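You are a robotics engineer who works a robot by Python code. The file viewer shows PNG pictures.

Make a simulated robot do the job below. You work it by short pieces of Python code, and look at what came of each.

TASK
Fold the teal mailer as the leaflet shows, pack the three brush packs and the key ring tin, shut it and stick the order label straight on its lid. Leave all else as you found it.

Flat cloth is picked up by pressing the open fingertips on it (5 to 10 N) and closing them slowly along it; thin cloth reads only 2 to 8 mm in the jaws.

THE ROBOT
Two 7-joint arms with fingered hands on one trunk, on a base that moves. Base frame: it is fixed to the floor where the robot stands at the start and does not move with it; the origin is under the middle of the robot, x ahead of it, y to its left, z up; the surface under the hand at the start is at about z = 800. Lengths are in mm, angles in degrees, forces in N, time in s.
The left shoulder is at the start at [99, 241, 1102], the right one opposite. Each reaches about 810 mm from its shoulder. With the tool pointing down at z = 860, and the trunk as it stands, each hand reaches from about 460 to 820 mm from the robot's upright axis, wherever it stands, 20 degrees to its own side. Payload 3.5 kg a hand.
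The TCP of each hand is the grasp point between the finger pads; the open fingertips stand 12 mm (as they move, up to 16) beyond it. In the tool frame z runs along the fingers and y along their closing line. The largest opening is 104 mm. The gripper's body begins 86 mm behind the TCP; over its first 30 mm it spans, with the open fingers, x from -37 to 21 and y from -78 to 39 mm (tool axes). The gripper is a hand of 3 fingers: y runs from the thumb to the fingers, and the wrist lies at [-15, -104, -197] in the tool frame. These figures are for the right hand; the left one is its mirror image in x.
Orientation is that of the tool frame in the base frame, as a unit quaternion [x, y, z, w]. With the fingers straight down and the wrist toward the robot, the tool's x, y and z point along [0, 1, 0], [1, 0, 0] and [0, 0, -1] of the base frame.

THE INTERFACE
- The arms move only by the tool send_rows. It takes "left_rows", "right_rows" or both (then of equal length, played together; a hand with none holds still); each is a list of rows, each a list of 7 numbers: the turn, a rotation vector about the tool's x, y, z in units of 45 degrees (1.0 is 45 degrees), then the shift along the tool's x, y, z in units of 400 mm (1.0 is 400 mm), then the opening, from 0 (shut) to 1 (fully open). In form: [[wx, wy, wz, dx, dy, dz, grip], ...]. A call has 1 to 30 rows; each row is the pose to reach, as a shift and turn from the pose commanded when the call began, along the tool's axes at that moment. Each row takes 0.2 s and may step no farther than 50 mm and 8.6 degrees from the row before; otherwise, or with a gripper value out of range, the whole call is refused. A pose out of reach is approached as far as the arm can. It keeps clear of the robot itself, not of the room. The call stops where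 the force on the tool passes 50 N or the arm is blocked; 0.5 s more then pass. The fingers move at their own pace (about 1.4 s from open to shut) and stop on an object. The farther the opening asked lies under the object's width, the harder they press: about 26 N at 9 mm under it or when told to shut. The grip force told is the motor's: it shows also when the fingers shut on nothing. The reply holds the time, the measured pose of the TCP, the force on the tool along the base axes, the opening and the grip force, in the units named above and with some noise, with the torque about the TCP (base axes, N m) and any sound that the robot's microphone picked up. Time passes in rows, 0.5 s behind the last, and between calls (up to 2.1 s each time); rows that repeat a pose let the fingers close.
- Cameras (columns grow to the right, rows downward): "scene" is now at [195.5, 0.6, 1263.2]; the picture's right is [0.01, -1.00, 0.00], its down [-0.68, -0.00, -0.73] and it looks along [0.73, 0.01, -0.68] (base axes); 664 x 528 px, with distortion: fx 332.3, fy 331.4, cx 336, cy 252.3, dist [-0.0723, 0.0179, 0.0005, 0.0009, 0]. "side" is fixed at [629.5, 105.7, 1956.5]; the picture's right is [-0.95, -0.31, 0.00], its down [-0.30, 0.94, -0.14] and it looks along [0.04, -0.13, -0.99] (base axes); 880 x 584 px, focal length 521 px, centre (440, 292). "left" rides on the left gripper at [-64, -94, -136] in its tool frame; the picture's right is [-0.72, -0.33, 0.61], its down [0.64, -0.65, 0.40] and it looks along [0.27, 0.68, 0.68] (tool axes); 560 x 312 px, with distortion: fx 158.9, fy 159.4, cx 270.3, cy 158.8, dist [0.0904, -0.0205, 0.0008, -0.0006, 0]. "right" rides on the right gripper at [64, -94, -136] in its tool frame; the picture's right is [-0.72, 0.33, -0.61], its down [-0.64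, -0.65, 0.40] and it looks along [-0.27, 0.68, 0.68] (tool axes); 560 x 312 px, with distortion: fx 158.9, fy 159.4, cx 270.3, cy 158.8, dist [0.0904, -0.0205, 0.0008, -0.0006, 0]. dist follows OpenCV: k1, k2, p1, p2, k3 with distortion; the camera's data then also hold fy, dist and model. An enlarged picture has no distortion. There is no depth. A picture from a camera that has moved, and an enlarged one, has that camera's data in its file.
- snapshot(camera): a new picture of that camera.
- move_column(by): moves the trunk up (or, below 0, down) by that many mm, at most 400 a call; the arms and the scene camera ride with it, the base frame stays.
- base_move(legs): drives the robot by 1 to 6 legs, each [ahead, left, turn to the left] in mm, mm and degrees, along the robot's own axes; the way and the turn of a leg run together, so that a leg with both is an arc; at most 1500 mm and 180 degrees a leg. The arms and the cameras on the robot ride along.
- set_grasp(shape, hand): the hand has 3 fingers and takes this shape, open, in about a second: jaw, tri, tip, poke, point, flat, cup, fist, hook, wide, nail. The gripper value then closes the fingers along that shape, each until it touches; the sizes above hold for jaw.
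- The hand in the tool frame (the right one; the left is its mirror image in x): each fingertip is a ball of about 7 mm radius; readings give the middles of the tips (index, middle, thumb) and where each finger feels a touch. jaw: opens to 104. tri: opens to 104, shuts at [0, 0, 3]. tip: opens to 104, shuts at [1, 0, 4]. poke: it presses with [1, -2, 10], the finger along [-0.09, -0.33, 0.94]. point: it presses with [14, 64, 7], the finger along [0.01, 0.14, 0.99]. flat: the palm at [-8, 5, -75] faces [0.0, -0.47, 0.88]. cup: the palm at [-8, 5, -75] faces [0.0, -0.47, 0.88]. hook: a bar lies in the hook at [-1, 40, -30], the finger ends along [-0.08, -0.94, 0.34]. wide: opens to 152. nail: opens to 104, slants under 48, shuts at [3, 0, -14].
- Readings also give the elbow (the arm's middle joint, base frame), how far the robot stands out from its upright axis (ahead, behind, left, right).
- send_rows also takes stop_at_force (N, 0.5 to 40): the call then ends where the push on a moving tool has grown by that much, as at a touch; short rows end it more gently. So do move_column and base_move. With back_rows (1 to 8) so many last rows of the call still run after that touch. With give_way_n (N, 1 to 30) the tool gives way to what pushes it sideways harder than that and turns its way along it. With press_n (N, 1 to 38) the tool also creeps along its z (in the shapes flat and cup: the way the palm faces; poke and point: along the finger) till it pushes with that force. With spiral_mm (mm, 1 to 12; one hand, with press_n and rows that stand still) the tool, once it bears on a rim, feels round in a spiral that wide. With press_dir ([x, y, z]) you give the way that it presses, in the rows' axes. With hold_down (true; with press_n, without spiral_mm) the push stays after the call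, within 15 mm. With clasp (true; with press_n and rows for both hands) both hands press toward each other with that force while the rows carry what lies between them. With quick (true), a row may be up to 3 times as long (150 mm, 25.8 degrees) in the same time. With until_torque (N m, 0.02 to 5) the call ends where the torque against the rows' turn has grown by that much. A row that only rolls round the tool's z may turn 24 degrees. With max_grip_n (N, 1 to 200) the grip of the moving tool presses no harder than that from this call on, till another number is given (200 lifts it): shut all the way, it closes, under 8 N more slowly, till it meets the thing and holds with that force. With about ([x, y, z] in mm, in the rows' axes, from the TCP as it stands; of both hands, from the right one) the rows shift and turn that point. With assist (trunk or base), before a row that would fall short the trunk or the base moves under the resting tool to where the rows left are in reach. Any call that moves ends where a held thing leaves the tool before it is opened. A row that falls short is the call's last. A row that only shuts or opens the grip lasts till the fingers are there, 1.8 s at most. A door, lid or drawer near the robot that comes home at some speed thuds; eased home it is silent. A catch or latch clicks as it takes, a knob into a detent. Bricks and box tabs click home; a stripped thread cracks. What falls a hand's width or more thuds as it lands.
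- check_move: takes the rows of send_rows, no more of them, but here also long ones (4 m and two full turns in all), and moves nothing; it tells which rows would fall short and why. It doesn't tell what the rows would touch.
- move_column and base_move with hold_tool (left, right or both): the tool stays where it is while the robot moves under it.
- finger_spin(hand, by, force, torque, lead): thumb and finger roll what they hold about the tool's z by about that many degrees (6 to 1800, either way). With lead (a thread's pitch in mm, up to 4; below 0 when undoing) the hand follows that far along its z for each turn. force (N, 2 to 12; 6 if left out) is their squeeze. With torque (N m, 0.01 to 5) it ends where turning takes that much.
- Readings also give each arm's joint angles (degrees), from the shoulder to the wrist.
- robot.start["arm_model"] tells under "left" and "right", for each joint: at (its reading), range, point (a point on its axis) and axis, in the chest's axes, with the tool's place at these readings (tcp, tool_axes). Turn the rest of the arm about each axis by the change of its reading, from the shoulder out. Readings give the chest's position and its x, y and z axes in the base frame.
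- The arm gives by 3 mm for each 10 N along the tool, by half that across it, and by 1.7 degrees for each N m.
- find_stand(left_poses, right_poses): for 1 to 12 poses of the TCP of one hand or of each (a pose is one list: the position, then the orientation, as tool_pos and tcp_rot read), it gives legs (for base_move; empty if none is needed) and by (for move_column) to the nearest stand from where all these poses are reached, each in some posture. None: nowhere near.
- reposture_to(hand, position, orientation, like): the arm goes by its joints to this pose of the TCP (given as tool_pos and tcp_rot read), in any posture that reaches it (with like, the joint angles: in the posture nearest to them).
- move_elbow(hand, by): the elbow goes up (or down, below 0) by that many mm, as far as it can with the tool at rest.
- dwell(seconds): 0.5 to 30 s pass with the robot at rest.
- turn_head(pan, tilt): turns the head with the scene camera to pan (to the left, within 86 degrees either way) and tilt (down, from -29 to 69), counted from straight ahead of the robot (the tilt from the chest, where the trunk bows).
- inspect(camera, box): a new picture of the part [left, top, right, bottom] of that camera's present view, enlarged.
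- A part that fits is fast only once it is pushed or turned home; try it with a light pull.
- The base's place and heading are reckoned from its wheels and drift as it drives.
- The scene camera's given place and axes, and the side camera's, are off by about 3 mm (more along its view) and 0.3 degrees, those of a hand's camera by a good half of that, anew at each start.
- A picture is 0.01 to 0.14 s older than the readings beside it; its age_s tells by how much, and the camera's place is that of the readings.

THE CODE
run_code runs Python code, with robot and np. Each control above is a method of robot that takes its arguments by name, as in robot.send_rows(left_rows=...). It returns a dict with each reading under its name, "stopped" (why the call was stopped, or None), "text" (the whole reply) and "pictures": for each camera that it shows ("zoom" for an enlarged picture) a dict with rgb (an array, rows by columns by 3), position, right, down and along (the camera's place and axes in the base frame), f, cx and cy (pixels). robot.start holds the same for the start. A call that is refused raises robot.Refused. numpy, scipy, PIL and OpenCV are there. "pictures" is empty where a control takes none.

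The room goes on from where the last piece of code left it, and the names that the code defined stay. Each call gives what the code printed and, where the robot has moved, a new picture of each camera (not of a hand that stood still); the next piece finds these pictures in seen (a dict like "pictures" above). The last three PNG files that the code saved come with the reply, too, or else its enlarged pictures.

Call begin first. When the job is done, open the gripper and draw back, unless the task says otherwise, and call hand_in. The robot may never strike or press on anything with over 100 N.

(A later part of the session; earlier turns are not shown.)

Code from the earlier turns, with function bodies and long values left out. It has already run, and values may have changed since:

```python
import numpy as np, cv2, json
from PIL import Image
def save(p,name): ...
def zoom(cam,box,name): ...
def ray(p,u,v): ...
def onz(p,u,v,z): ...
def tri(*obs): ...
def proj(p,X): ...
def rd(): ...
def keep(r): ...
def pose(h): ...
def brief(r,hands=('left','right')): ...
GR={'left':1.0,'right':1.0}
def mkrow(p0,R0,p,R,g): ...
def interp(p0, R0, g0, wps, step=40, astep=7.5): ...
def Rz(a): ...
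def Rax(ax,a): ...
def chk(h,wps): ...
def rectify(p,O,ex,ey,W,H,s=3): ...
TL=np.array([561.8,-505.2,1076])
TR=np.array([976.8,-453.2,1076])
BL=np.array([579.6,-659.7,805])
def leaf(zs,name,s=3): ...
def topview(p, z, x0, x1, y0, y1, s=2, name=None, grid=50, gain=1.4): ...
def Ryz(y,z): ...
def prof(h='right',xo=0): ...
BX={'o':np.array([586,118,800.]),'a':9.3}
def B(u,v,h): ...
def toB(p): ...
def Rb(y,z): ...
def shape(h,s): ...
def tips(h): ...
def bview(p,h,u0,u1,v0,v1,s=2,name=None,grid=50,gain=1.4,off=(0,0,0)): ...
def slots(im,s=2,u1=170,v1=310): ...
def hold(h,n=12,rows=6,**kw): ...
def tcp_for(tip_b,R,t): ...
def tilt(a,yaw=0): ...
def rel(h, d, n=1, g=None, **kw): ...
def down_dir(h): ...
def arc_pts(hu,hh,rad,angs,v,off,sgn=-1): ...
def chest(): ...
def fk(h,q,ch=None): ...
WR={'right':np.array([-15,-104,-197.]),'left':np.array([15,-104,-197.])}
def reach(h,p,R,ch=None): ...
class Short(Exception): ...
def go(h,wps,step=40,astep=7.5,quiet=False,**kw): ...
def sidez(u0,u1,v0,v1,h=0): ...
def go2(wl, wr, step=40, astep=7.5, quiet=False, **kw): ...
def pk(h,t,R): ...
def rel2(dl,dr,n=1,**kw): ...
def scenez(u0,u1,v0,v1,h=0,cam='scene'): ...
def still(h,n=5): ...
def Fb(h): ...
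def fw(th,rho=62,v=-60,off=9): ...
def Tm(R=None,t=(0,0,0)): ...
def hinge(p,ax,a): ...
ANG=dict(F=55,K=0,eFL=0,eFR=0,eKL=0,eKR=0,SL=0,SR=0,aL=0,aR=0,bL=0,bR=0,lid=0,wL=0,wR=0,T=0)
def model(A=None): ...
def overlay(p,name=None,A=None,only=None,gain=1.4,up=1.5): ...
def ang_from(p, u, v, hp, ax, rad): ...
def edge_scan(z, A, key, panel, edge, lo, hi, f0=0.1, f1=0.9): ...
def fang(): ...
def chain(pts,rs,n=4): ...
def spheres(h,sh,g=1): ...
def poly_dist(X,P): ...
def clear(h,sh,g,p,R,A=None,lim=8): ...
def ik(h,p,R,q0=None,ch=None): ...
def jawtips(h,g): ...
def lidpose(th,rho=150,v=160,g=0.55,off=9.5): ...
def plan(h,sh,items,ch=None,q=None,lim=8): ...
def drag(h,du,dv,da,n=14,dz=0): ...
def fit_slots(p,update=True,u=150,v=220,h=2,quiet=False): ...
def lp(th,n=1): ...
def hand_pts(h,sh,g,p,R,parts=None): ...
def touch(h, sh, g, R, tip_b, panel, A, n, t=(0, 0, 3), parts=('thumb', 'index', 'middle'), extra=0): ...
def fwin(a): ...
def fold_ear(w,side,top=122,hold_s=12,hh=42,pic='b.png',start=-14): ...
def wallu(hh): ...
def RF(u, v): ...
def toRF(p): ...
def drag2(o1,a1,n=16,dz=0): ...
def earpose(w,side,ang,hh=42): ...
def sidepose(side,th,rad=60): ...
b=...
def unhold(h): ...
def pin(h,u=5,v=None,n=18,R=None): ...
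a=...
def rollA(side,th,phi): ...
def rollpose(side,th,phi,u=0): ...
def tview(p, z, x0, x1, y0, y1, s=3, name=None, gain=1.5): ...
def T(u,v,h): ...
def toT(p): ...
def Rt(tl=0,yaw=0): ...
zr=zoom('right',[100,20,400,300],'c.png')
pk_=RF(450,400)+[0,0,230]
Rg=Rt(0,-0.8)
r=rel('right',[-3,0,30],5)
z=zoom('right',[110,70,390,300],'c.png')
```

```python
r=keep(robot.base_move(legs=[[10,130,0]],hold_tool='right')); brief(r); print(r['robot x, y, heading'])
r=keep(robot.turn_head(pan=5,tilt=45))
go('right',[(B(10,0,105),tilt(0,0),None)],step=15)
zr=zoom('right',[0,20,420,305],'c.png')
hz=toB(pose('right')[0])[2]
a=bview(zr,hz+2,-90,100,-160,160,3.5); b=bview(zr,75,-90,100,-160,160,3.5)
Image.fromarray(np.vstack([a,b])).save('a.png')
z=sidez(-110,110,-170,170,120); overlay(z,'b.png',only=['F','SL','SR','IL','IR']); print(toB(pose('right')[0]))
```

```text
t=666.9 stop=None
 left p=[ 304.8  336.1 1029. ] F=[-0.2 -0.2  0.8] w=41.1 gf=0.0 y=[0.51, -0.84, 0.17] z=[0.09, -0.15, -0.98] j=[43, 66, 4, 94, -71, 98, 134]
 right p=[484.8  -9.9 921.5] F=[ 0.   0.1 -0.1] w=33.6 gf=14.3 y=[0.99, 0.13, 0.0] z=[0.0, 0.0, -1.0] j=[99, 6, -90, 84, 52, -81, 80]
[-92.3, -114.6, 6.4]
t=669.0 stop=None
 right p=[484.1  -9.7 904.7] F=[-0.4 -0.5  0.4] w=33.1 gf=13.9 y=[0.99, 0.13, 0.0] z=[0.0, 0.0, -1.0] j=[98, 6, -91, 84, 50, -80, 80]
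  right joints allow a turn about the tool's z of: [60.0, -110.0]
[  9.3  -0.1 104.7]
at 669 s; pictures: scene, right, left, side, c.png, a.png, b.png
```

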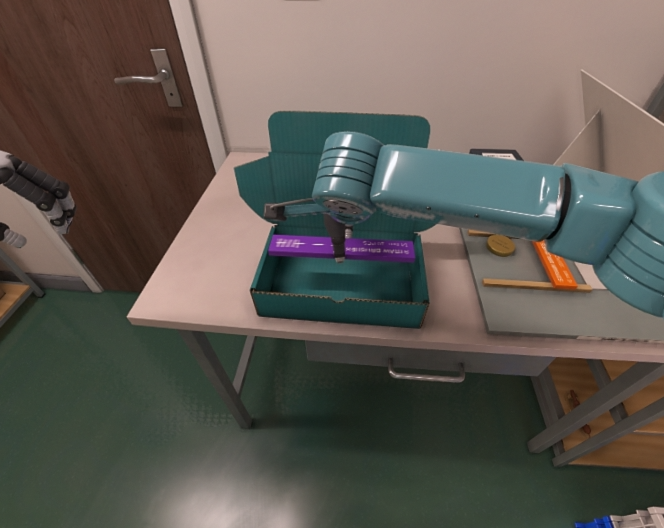

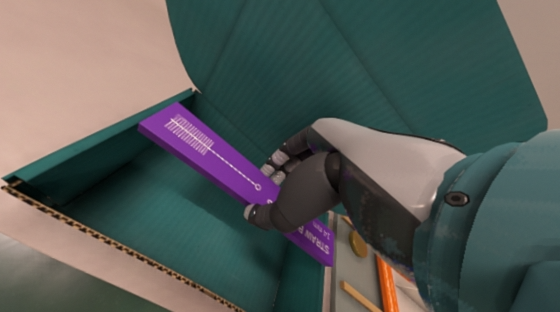

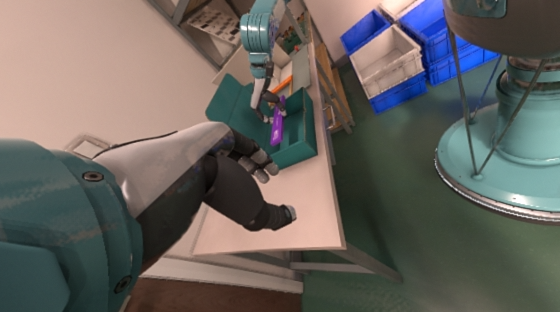

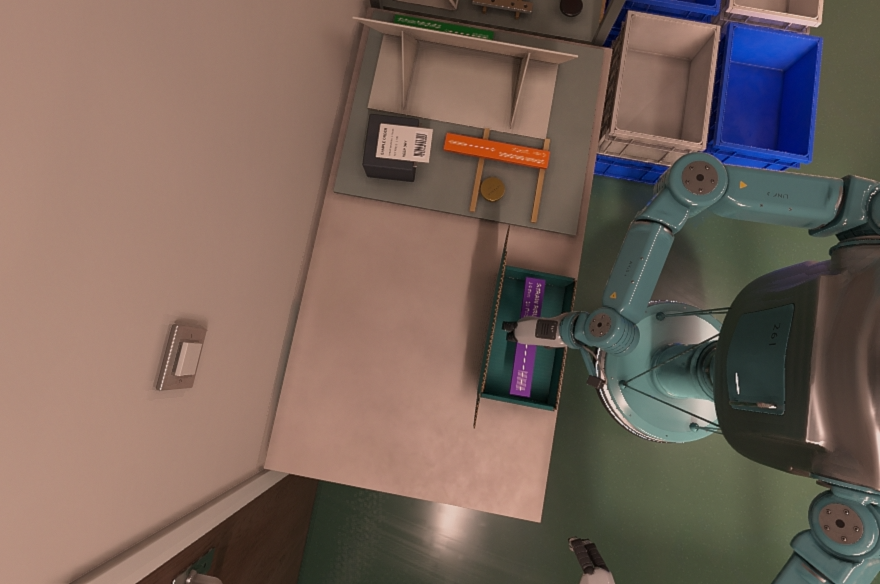

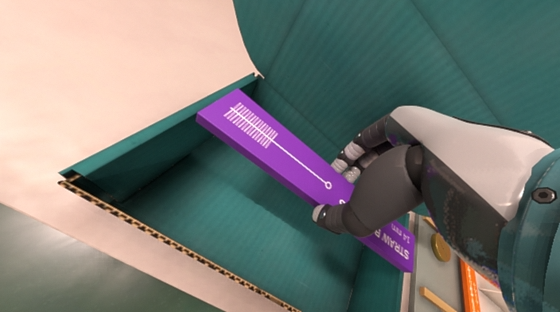

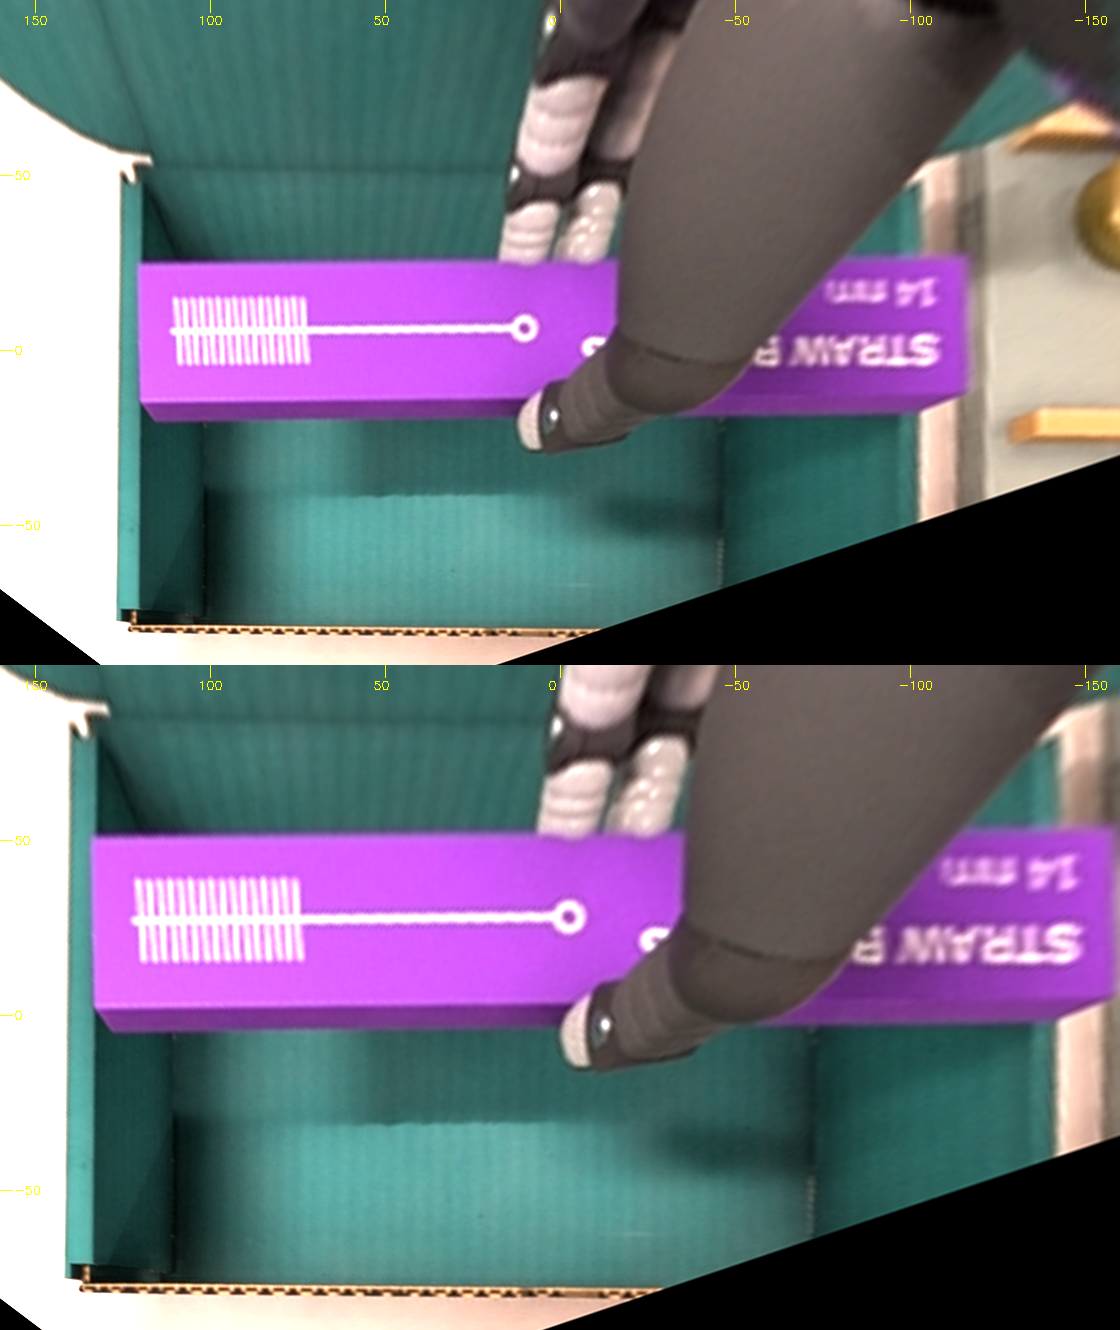

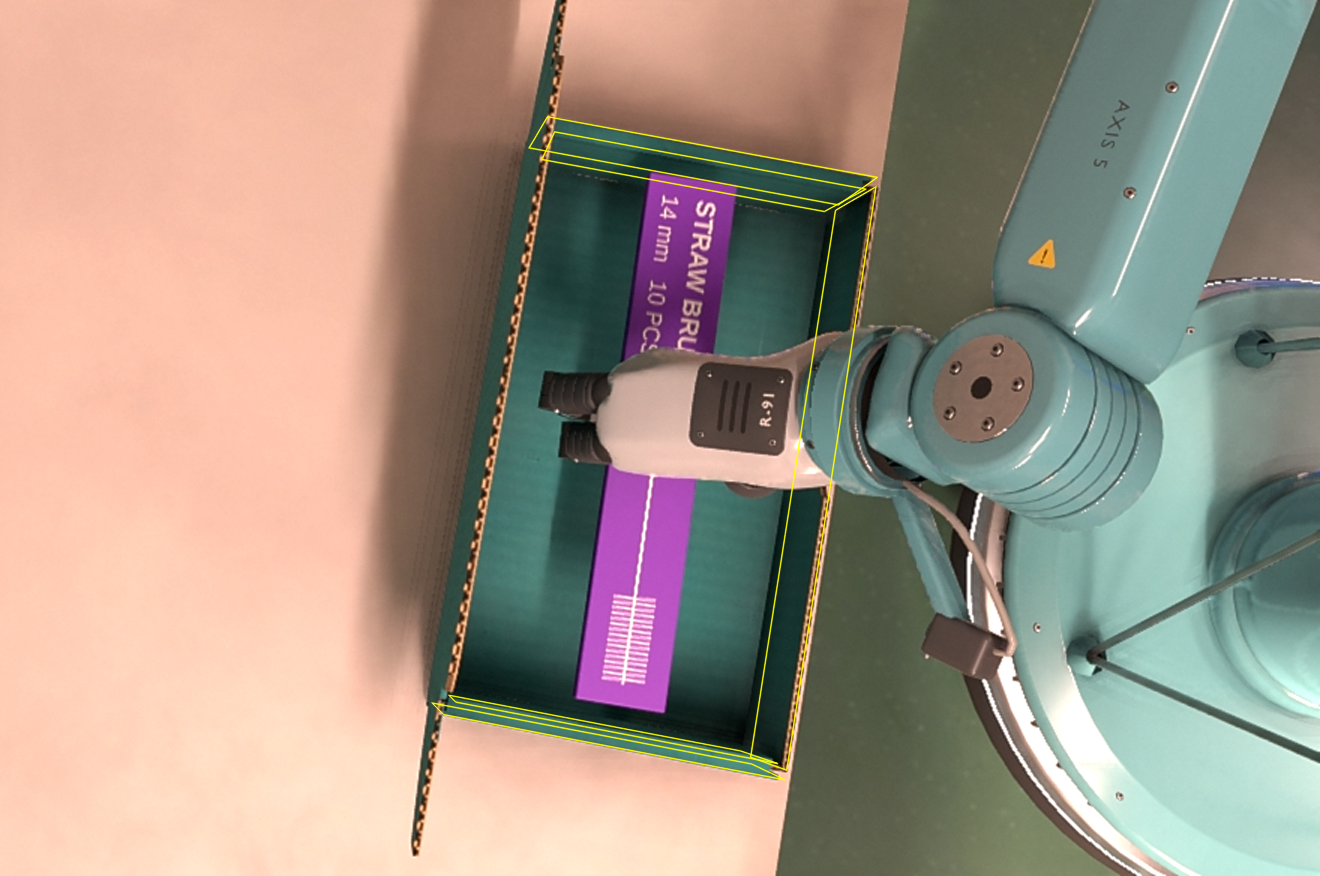

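```python
BX['o']=B(1,-0.7,0)
R0=tilt(0,-0.4)
go('right',[(B(16,-1.5,100),R0,None,2),(B(16,-1.5,30),R0,None,6)],quiet=True)
r=go('right',[(B(16,-1.5,8),R0,None,8)],stop_at_force=1.5); print(toB(pose('right')[0]))
r=rel('right',[0,0,1],4,g=0.47); r=rel('right',[-4,0,28],3)
r=go('right',[(B(-25,0,45),R0,0.47),(B(-25,0,45),R0,0,5)],quiet=True,max_grip_n=14)
z=sidez(-110,110,-170,170,80); bview(z,17,-90,100,-160,160,3.5,'a.png')
```

```text
t=672.9 stop=stopped in row 7 (right hand): the force on the tool changed by as much as was asked; the commanded pose now lies on the row's line, as far along as the tool got
 right p=[491.8 -11.4 814.8] F=[ 0.3 -0.3  0.4] w=33.1 gf=14.4 y=[0.99, 0.12, -0.01] z=[-0.01, -0.0, -1.0] j=[89, 4, -96, 76, 43, -72, 82]
  right joints allow a turn about the tool's z of: [50.0, -100.0] | stopped in row 7 (right hand): the force on the tool changed by as much as was asked; the commanded pose now lies on the row's line, as far along as the tool got
[15.7 -2.  14.8]
at 679 s; pictures: scene, right, side, a.png
```

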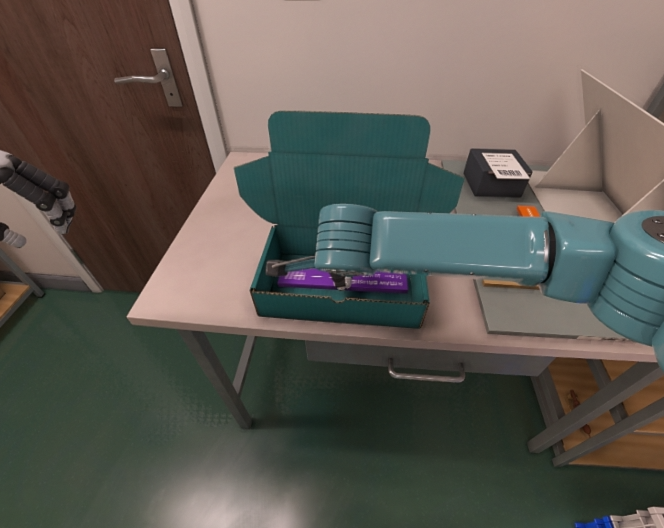

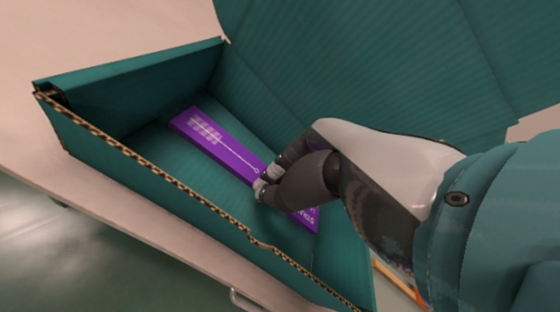

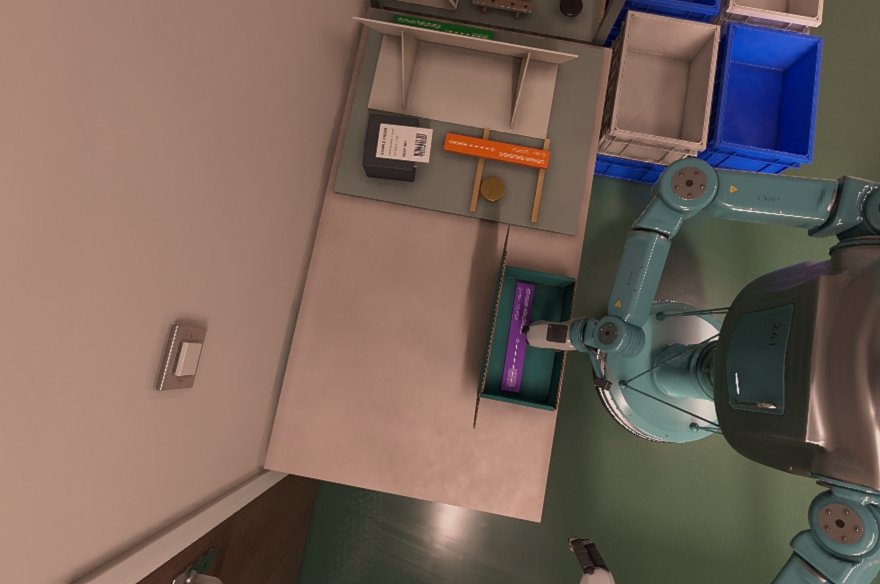

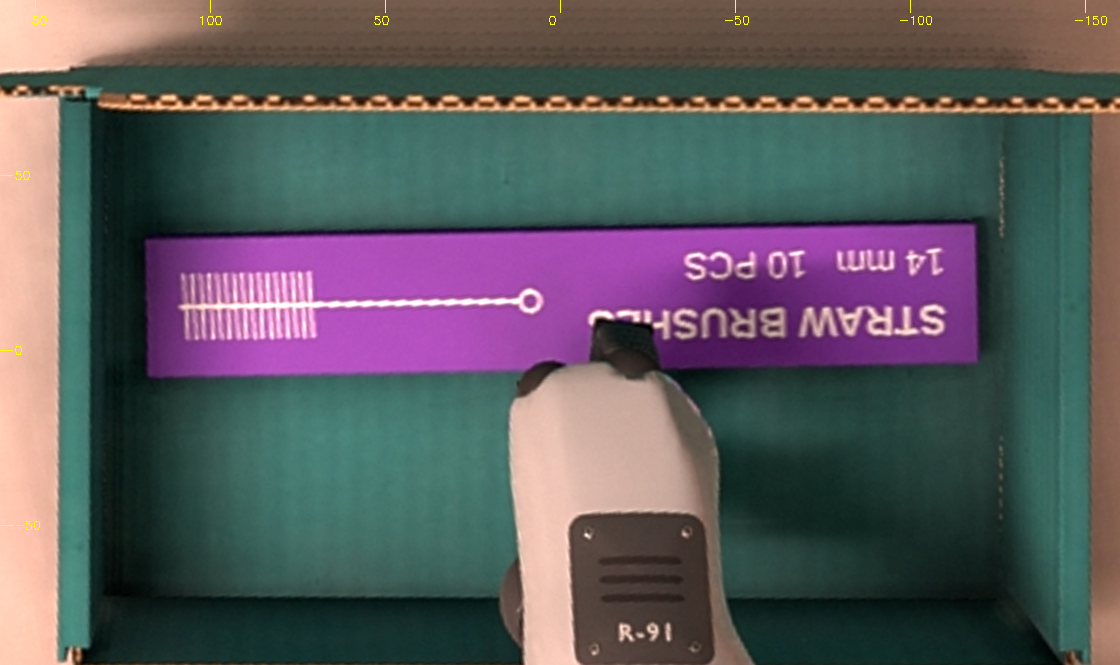

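```python
def push_pack(u0,u1,hh=17,v=7):
    Rp_=tilt(5,0)
    go('right',[(B(u0,v,hh+28),Rp_,0),(B(u0,v,hh),Rp_,0,4)],quiet=True)
    r=go('right',[(B(u1,v,hh),Rp_,0,10)],stop_at_force=2); print(tips('right'))
    r=rel('right',[-8,0,3],1); go('right',[(B(-15,0,125),tilt(8,5),0)],quiet=True)
push_pack(-23,17)
go('right',[(B(-80,-130,160),tilt(8,20),0.6)],quiet=True)
z=sidez(-110,110,-170,170,80); bview(z,17,-90,100,-160,160,3.5,'a.png')
z=scenez(-90,90,-150,150,80); save(z,'b.png')
```

```text
t=682.0 stop=stopped in row 7 (right hand): the force on the tool changed by as much as was asked; the commanded pose now lies on the row's line, as far along as the tool got
 right p=[471.   -3.3 817. ] F=[-0.6  0.   0. ] w=0.2 gf=13.5 y=[0.99, 0.13, 0.09] z=[0.09, 0.01, -1.0] j=[88, 5, -98, 84, 35, -76, 90]
  right joints allow a turn about the tool's z of: [60.0, -60.0] | stopped in row 7 (right hand): the force on the tool changed by as much as was asked; the commanded pose now lies on the row's line, as far along as the tool got
[[-0.7 12.9 14.4]
 [-1.5 -2.4 13.7]
 [-7.2  7.7 14.2]]
at 685 s; pictures: scene, right, side, a.png, b.png
```

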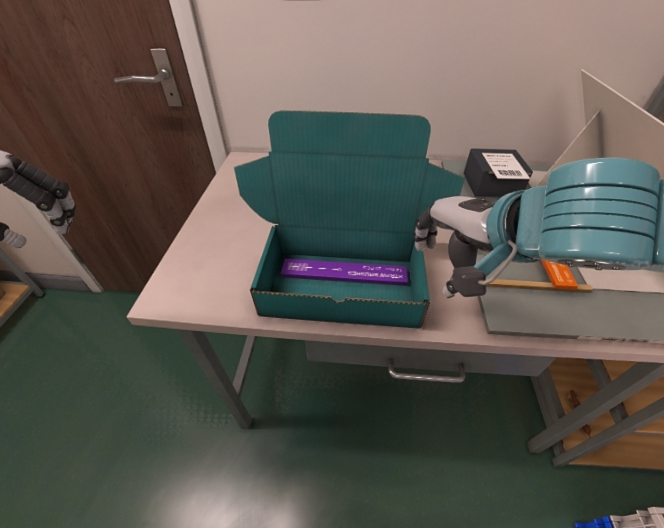

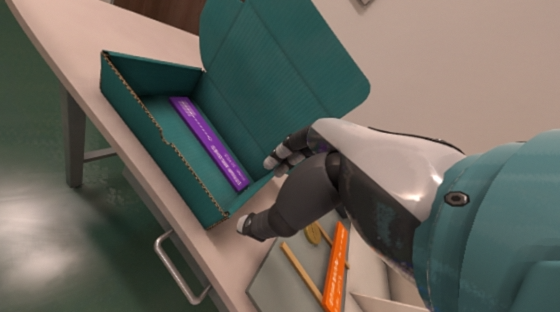

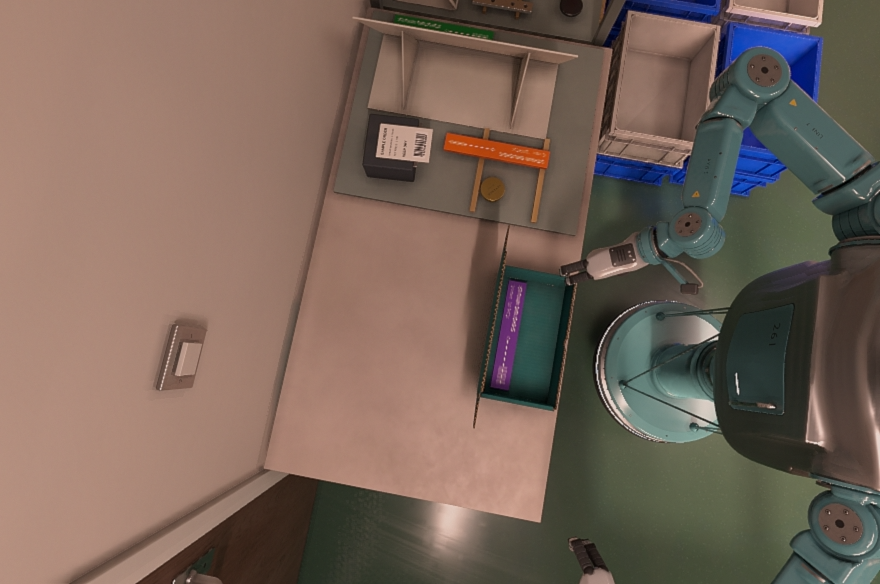

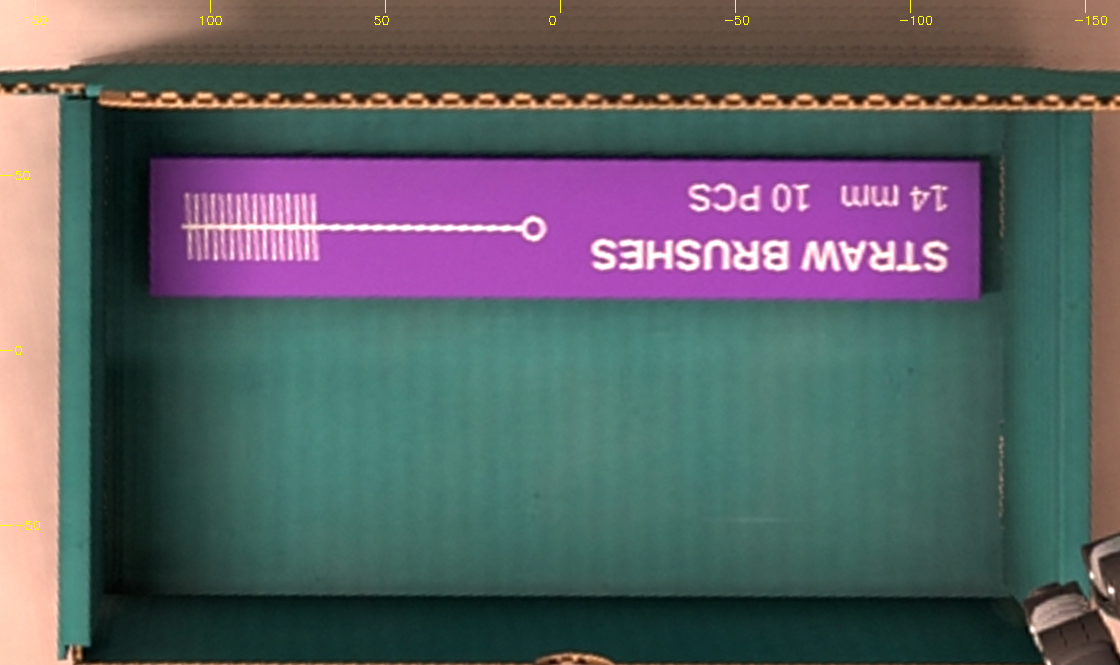

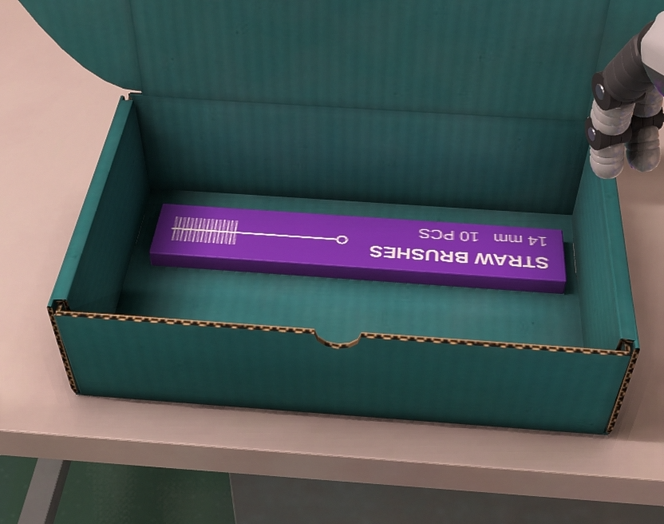

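```python
def push_pack(u0,u1,hh=17,v=7):
    Rp_=tilt(5,0)
    go('right',[(B(u0,v,hh+28),Rp_,0),(B(u0,v,hh),Rp_,0,4)],quiet=True)
    r=go('right',[(B(u1,v,hh),Rp_,0,8)],stop_at_force=4); print(tips('right'))
    r=rel('right',[-8,0,3],1); go('right',[(B(-15,0,125),tilt(8,5),0)],quiet=True)
go('right',[(B(-15,0,125),tilt(8,5),0,8)],quiet=True)
push_pack(-12,12)
go('right',[(B(-70,-130,160),tilt(8,20),0.6)],quiet=True)
z=sidez(-110,110,-170,170,80); bview(z,17,-90,100,-160,160,3.5,'a.png')
# orange pack: which way round can the hand take it?
ch=chest()
for yaw in (90,-90):
    for d in ([0,0,0],[80,-80,0],[120,-60,0]):
        c2=(ch[0]+Rz(7.2).apply(d),ch[1]); p=T(138,-118,35); R=Rt(0,yaw)
        q,e=ik('right',p,R,[60,40,-40,80,80,-70,-50] if yaw>0 else [50,20,-60,80,-30,-70,150],c2); print(yaw,d,round(reach('right',p,R,c2)),round(e),np.round(q), toT(p+R.apply(WR['right'])))
print('stand top',toT(TL),toT(TR),toT(BL))
```

```text
t=691.4 stop=None
 right p=[485.6  -0.7 819.7] F=[ 0.1 -0.4  0.7] w=0.0 gf=14.1 y=[0.99, 0.12, 0.08] z=[0.08, 0.01, -1.0] j=[88, 4, -97, 80, 36, -74, 87]
  right joints allow a turn about the tool's z of: [60.0, -60.0]
[[13.5 15.2 15.2]
 [12.6 -1.2 17.3]
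 [ 5.8  7.8 16.5]]
90 [0, 0, 0] 682 66 [  88.   24.  -43.   11.   81.  -82. -108.] [ 153. -222.  232.]
90 [80, -80, 0] 582 0 [  87.   23.  -63.   17.  102.  -90. -100.] [ 153. -222.  232.]
90 [120, -60, 0] 550 0 [ 80.  41. -65.  50. 108. -85. -87.] [ 153. -222.  232.]
-90 [0, 0, 0] 610 18 [ 88.   7. -52.  11.  15. -82.  96.] [123. -14. 232.]
-90 [80, -80, 0] 533 0 [  62.  -11.    8.   59.  -53. -104.   76.] [123. -14. 232.]
-90 [120, -60, 0] 492 0 [  54.  -13.   11.   76.  -57. -106.   67.] [123. -14. 232.]
stand top [  35.6 -211.3  276. ] [ 453.8 -211.8  276. ] [  33.9 -366.8    5. ]
at 695 s; pictures: scene, right, side, a.png
```

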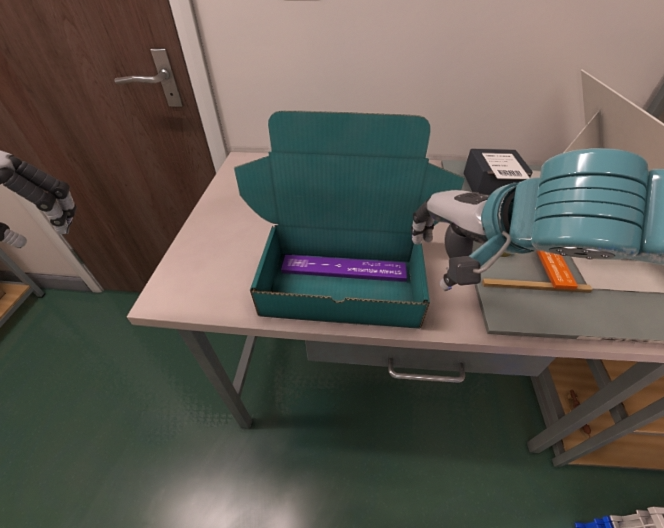

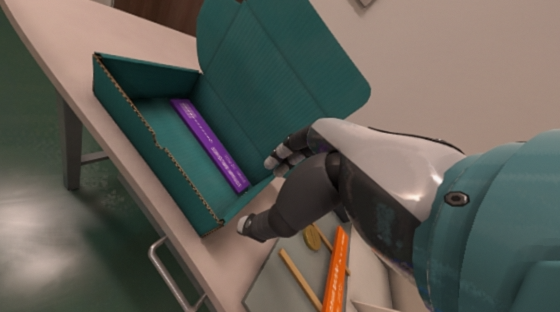

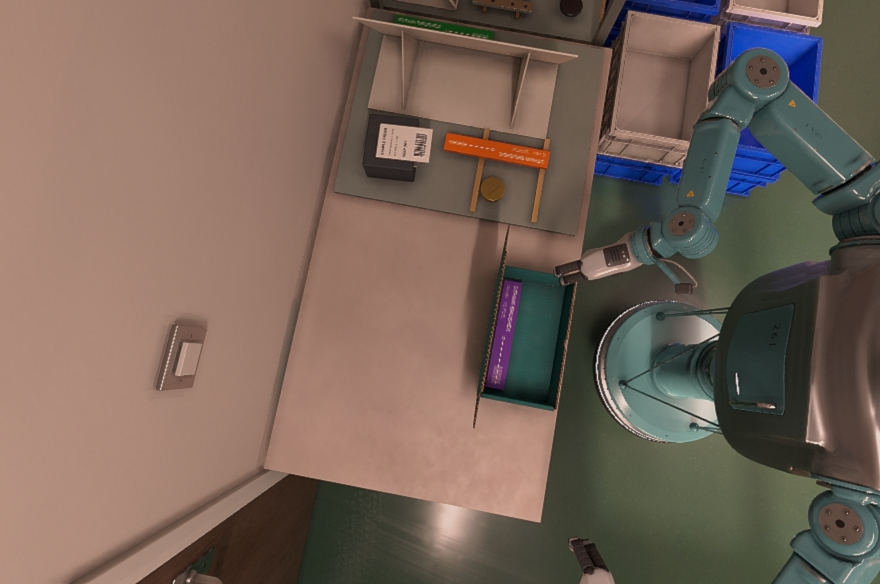

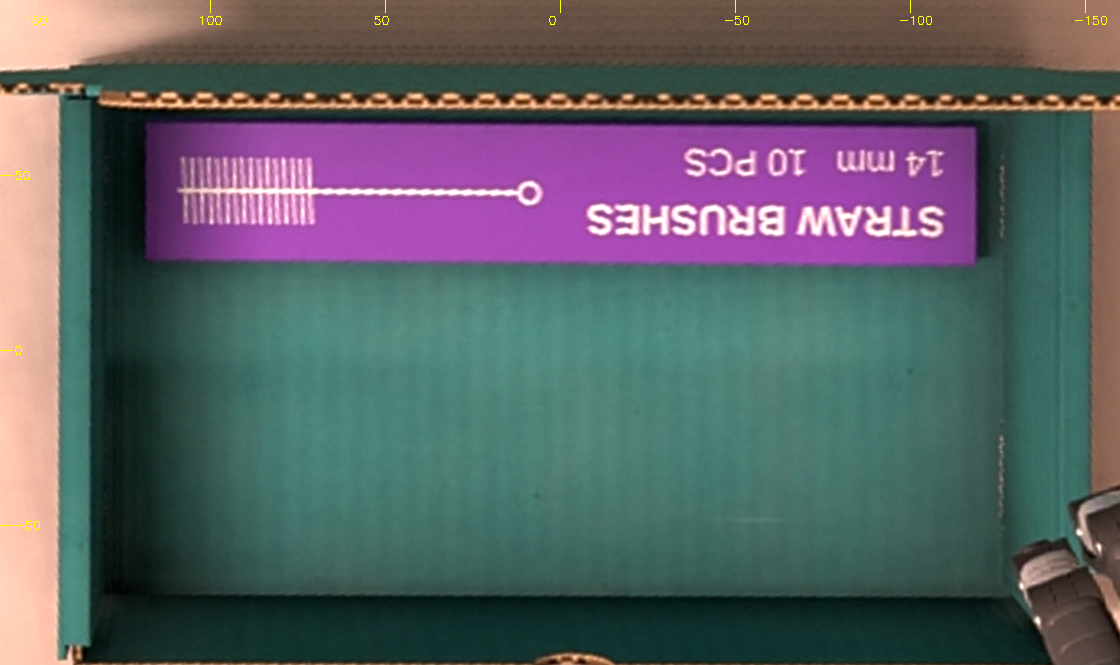

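```python
go('right',[(T(-90,40,170),Rt(8,-20),0.6)],quiet=True)
r=keep(robot.base_move(legs=[[95,-90,0]])); print(r['robot x, y, heading'],toT(pose('right')[0]))
r=keep(robot.turn_head(pan=-12,tilt=45))
Ro=Rt(0,-90)
W=[(T(70,-70,140),Rt(0,-60),0.6),(T(138,-118,85),Ro,0.6)]
r=chk('right',W+[(T(138,-118,30),Ro)])
assert 'every row' in r['text']
go('right',W)
zr=zoom('right',[60,0,420,305],'c.png')
a=tview(zr,36,0,290,-190,10,3); zs=zoom('scene',[300,170,460,300],'b.png'); b=tview(zs,36,0,290,-190,10,3)
Image.fromarray(np.hstack([a,b])).save('a.png')
```

```text
[16.5, -191.6, 6.6] [  9.8 -48.  169.5]
every row is in reach
right fingertips at the last pose, as now bent (base frame): [[662.0, -438.0, 825.0], [645.0, -440.0, 825.0], [646.0, -362.0, 826.0]]
t=702.2 stop=None
 right p=[ 649.2 -400.   885.3] F=[-0.7  0.7  0.2] w=63.1 gf=0.2 y=[0.13, -0.99, -0.0] z=[-0.0, 0.0, -1.0] j=[103, 26, -104, 70, 69, -104, 132]
  right joints allow a turn about the tool's z of: [40.0, -200.0]
at 702 s; pictures: scene, right, left, side, c.png, b.png, a.png
```

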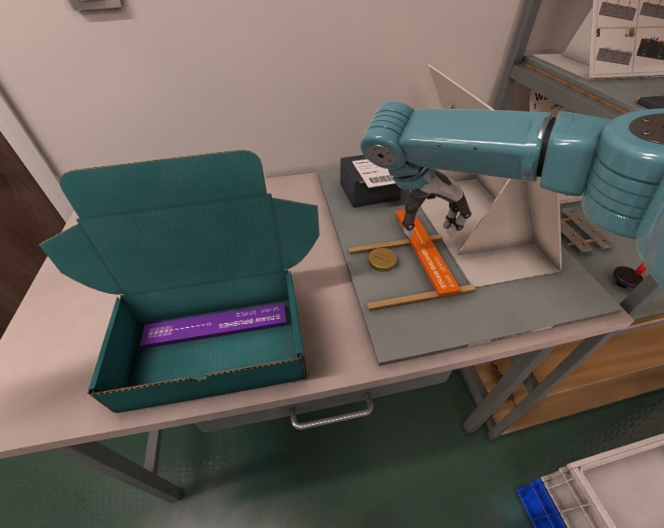

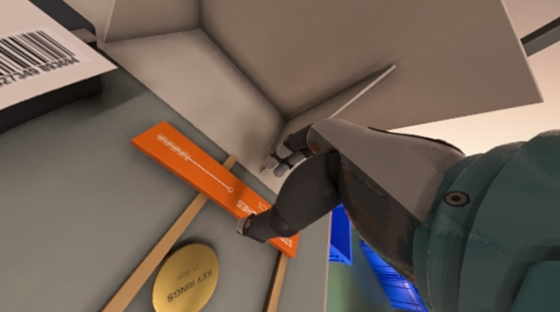

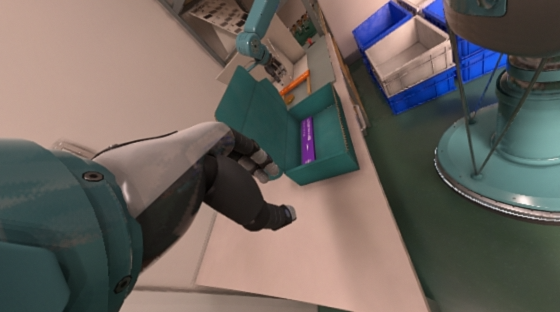

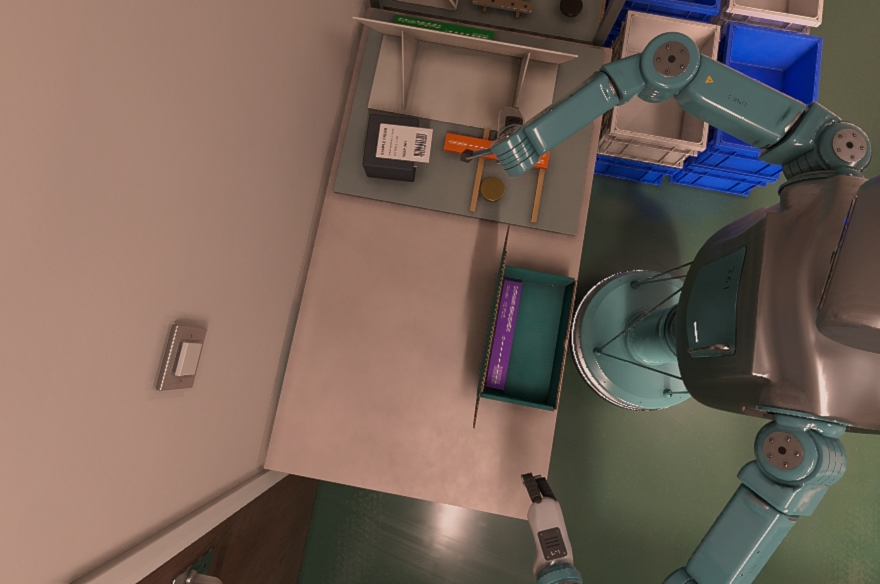

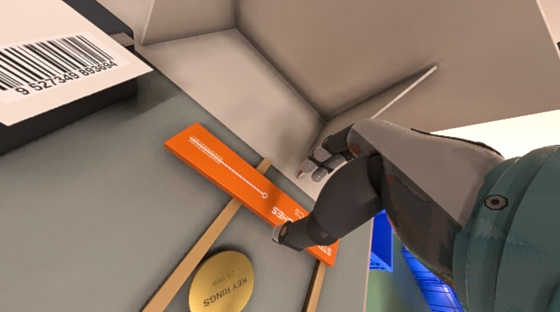

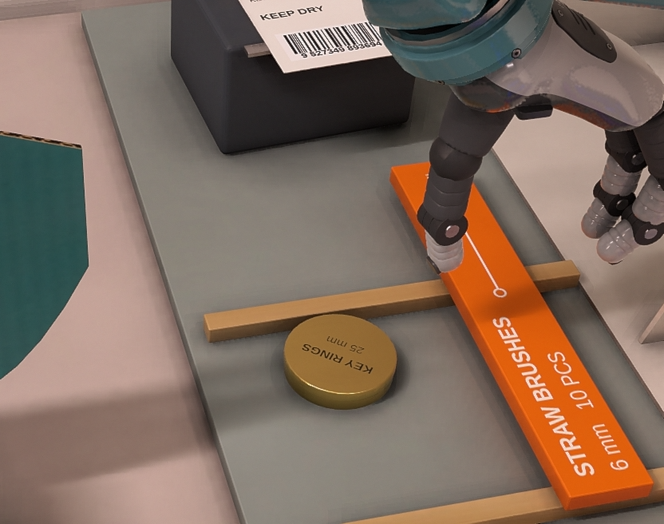

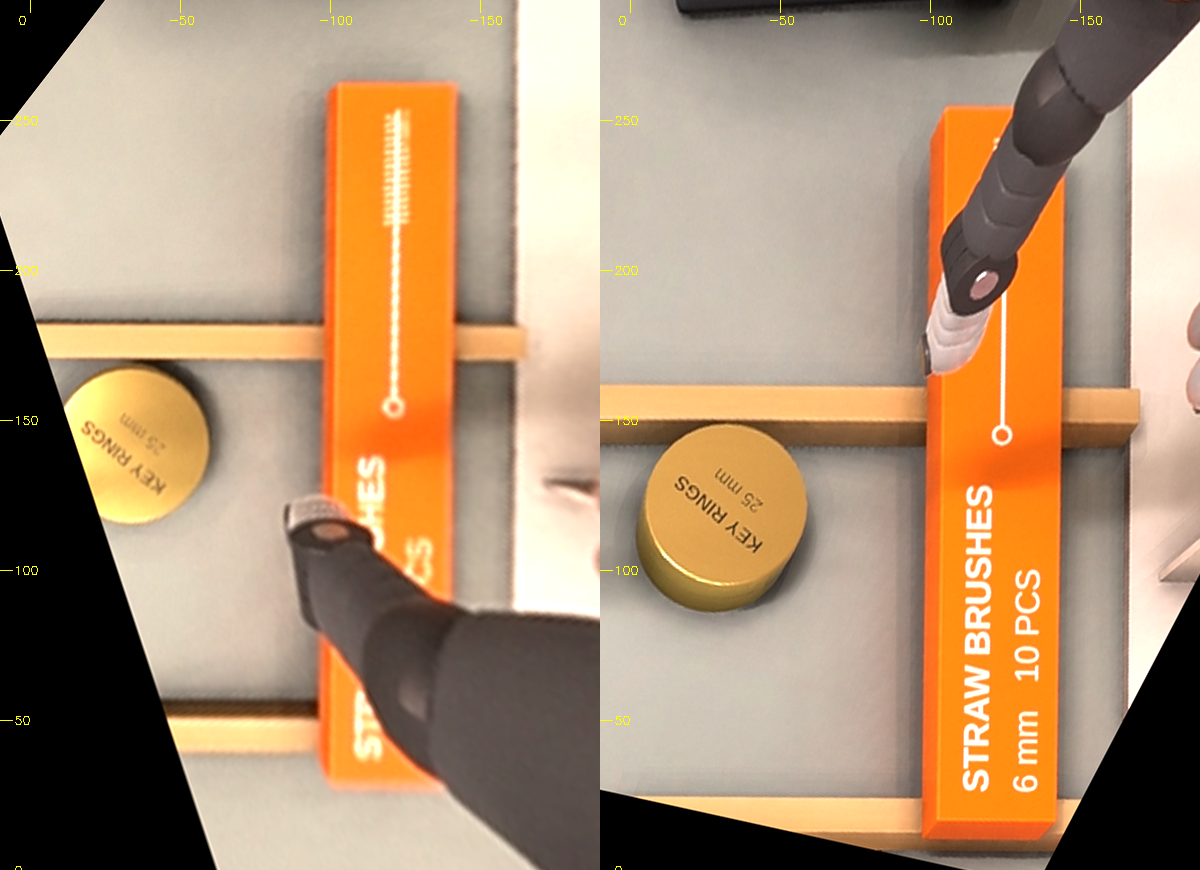

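```python
BOARD=np.array([T(35,-367,10),T(454,-367,10),T(454,-211,276),T(35,-211,276)])
def arm_clear(h,q,ch=None):
    p,Rm,pts,_=fk(h,q,ch); sh,el,wr=pts[1],pts[3],pts[5]
    fa=np.linspace(el,wr,15); ua=np.linspace(sh,el,15)
    out={'fore/board':poly_dist(fa,BOARD).min()-48,'upper/board':poly_dist(ua,BOARD).min()-58}
    post=np.array([505,-765.])
    out['post']=min(np.linalg.norm(fa[:,:2]-post,axis=1).min()-48,np.linalg.norm(ua[:,:2]-post,axis=1).min()-58)-25
    return {k:round(float(v)) for k,v in out.items()},toT(el)
print(arm_clear('right',rd()['right_joint angles']))
Ro=Rt(0,-90.7)
q,e=ik('right',T(143,-122,30),Ro); print(np.round(q),arm_clear('right',q))
```

```text
({'fore/board': 65, 'upper/board': 91, 'post': 203}, array([ -98.3, -179.8,  334.9]))
[ 101.   22. -114.   63.   74.  -94.  134.] ({'fore/board': 65, 'upper/board': 86, 'post': 221}, array([ -91.9, -160.7,  321.6]))
at 702 s; pictures: none, as the robot has not moved
```

```python
go('right',[(T(143,-122,55),Rt(0,-90.7),0.56,3)],quiet=True)
r=go('right',[(T(143,-122,30.5),Ro,0.56,6)],stop_at_force=3); print(toT(pose('right')[0]),arm_clear('right',rd()['right_joint angles']))
r=rel('right',[0,0,0],6,g=0.2,max_grip_n=14); brief(r,('right',)); print(r.get('right_touch'))
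r=rel('right',[0,0,30],5); brief(r,('right',))
z=zoom('right',[90,70,390,300],'c.png')
```

```text
t=704.9 stop=None
 right p=[ 657.8 -404.8  830. ] F=[0.7 0.3 0.5] w=58.7 gf=0.1 y=[0.11, -0.99, 0.0] z=[0.0, -0.0, -1.0] j=[98, 23, -107, 63, 68, -98, 133]
  right joints allow a turn about the tool's z of: [30.0, -110.0]
[ 143.4 -123.8   30. ] ({'fore/board': 62, 'upper/board': 82, 'post': 217}, array([ -92.9, -164.7,  307.4]))
t=706.9 stop=None
 right p=[ 657.8 -404.7  830.1] F=[ 0.4 -0.6  0.4] w=35.1 gf=13.4 y=[0.11, -0.99, 0.0] z=[0.0, -0.0, -1.0] j=[98, 23, -107, 63, 68, -98, 133]
  right joints allow a turn about the tool's z of: [30.0, -110.0]
[[5.5, 19.1, 4.5], [-11.2, 18.0, 4.6], [0.3, -21.2, 3.2]]
t=708.3 stop=None
 right p=[ 659.  -403.2  861.5] F=[0.3 0.4 0. ] w=34.9 gf=14.5 y=[0.11, -0.99, 0.0] z=[0.0, -0.0, -1.0] j=[101, 24, -105, 65, 69, -101, 132]
  right joints allow a turn about the tool's z of: [30.0, -190.0]
at 708 s; pictures: scene, right, side, c.png
```

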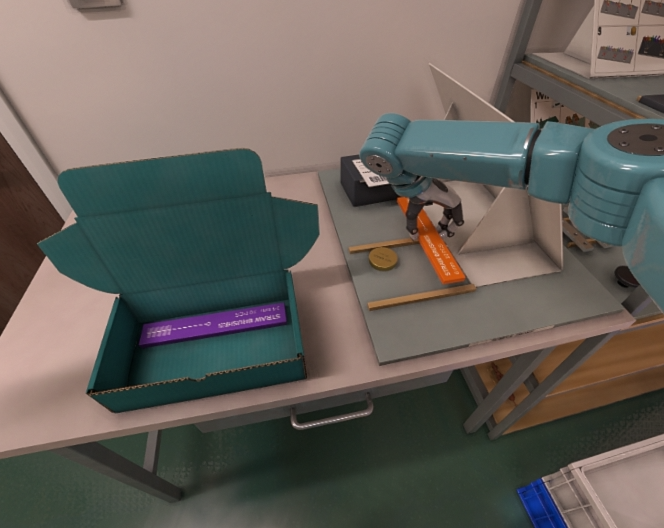

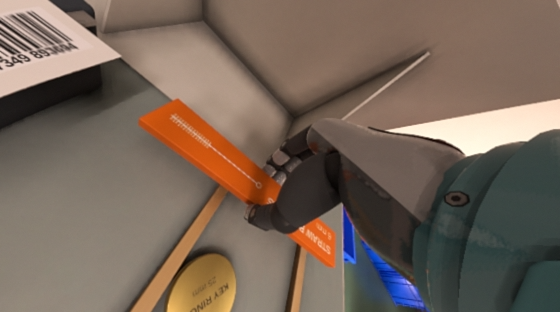

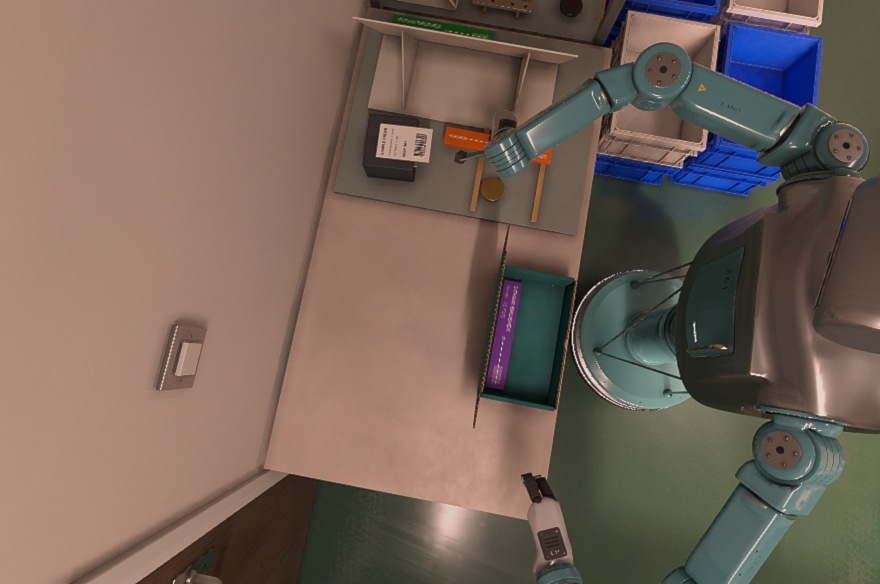

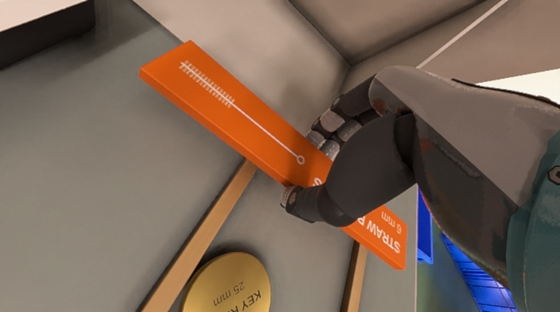

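```python
import inspect as _i
print(BX, ANG, GR)
r=robot.snapshot(camera='side'); save(r['pictures']['side'],'a.png') if False else None
print(r['text'][:3000])
```

```text
{'o': array([476. , -11.4, 800. ]), 'a': 7.2} {'F': 89, 'K': 89, 'eFL': 90, 'eFR': 90, 'eKL': 90, 'eKR': 90, 'SL': 89, 'SR': 89, 'aL': 90, 'aR': 90, 'bL': 91, 'bR': 91, 'lid': -3, 'wL': 0, 'wR': 0, 'T': 0} {'left': 0.4, 'right': 0.2}
taken
at 708 s; pictures: none, as the robot has not moved
```

```python
brief(rd())
s=robot.snapshot(camera='side')['pictures']['side']; Image.fromarray(s['rgb']).save('a.png')
s=robot.snapshot(camera='scene')['pictures']['scene']; Image.fromarray(s['rgb']).save('b.png')
```

```text
t=708.3 stop=None
 left p=[ 411.1  259.7 1027.5] F=[ 0.6 -0.3  0.2] w=41.1 gf=0.1 y=[0.51, -0.84, 0.17] z=[0.09, -0.15, -0.98] j=[43, 66, 4, 94, -71, 98, 135]
 right p=[ 659.  -403.2  861.5] F=[0.3 0.4 0. ] w=34.9 gf=14.5 y=[0.11, -0.99, 0.0] z=[0.0, -0.0, -1.0] j=[101, 24, -105, 65, 69, -101, 132]
  right joints allow a turn about the tool's z of: [30.0, -190.0]
at 708 s; pictures: a.png, b.png
```

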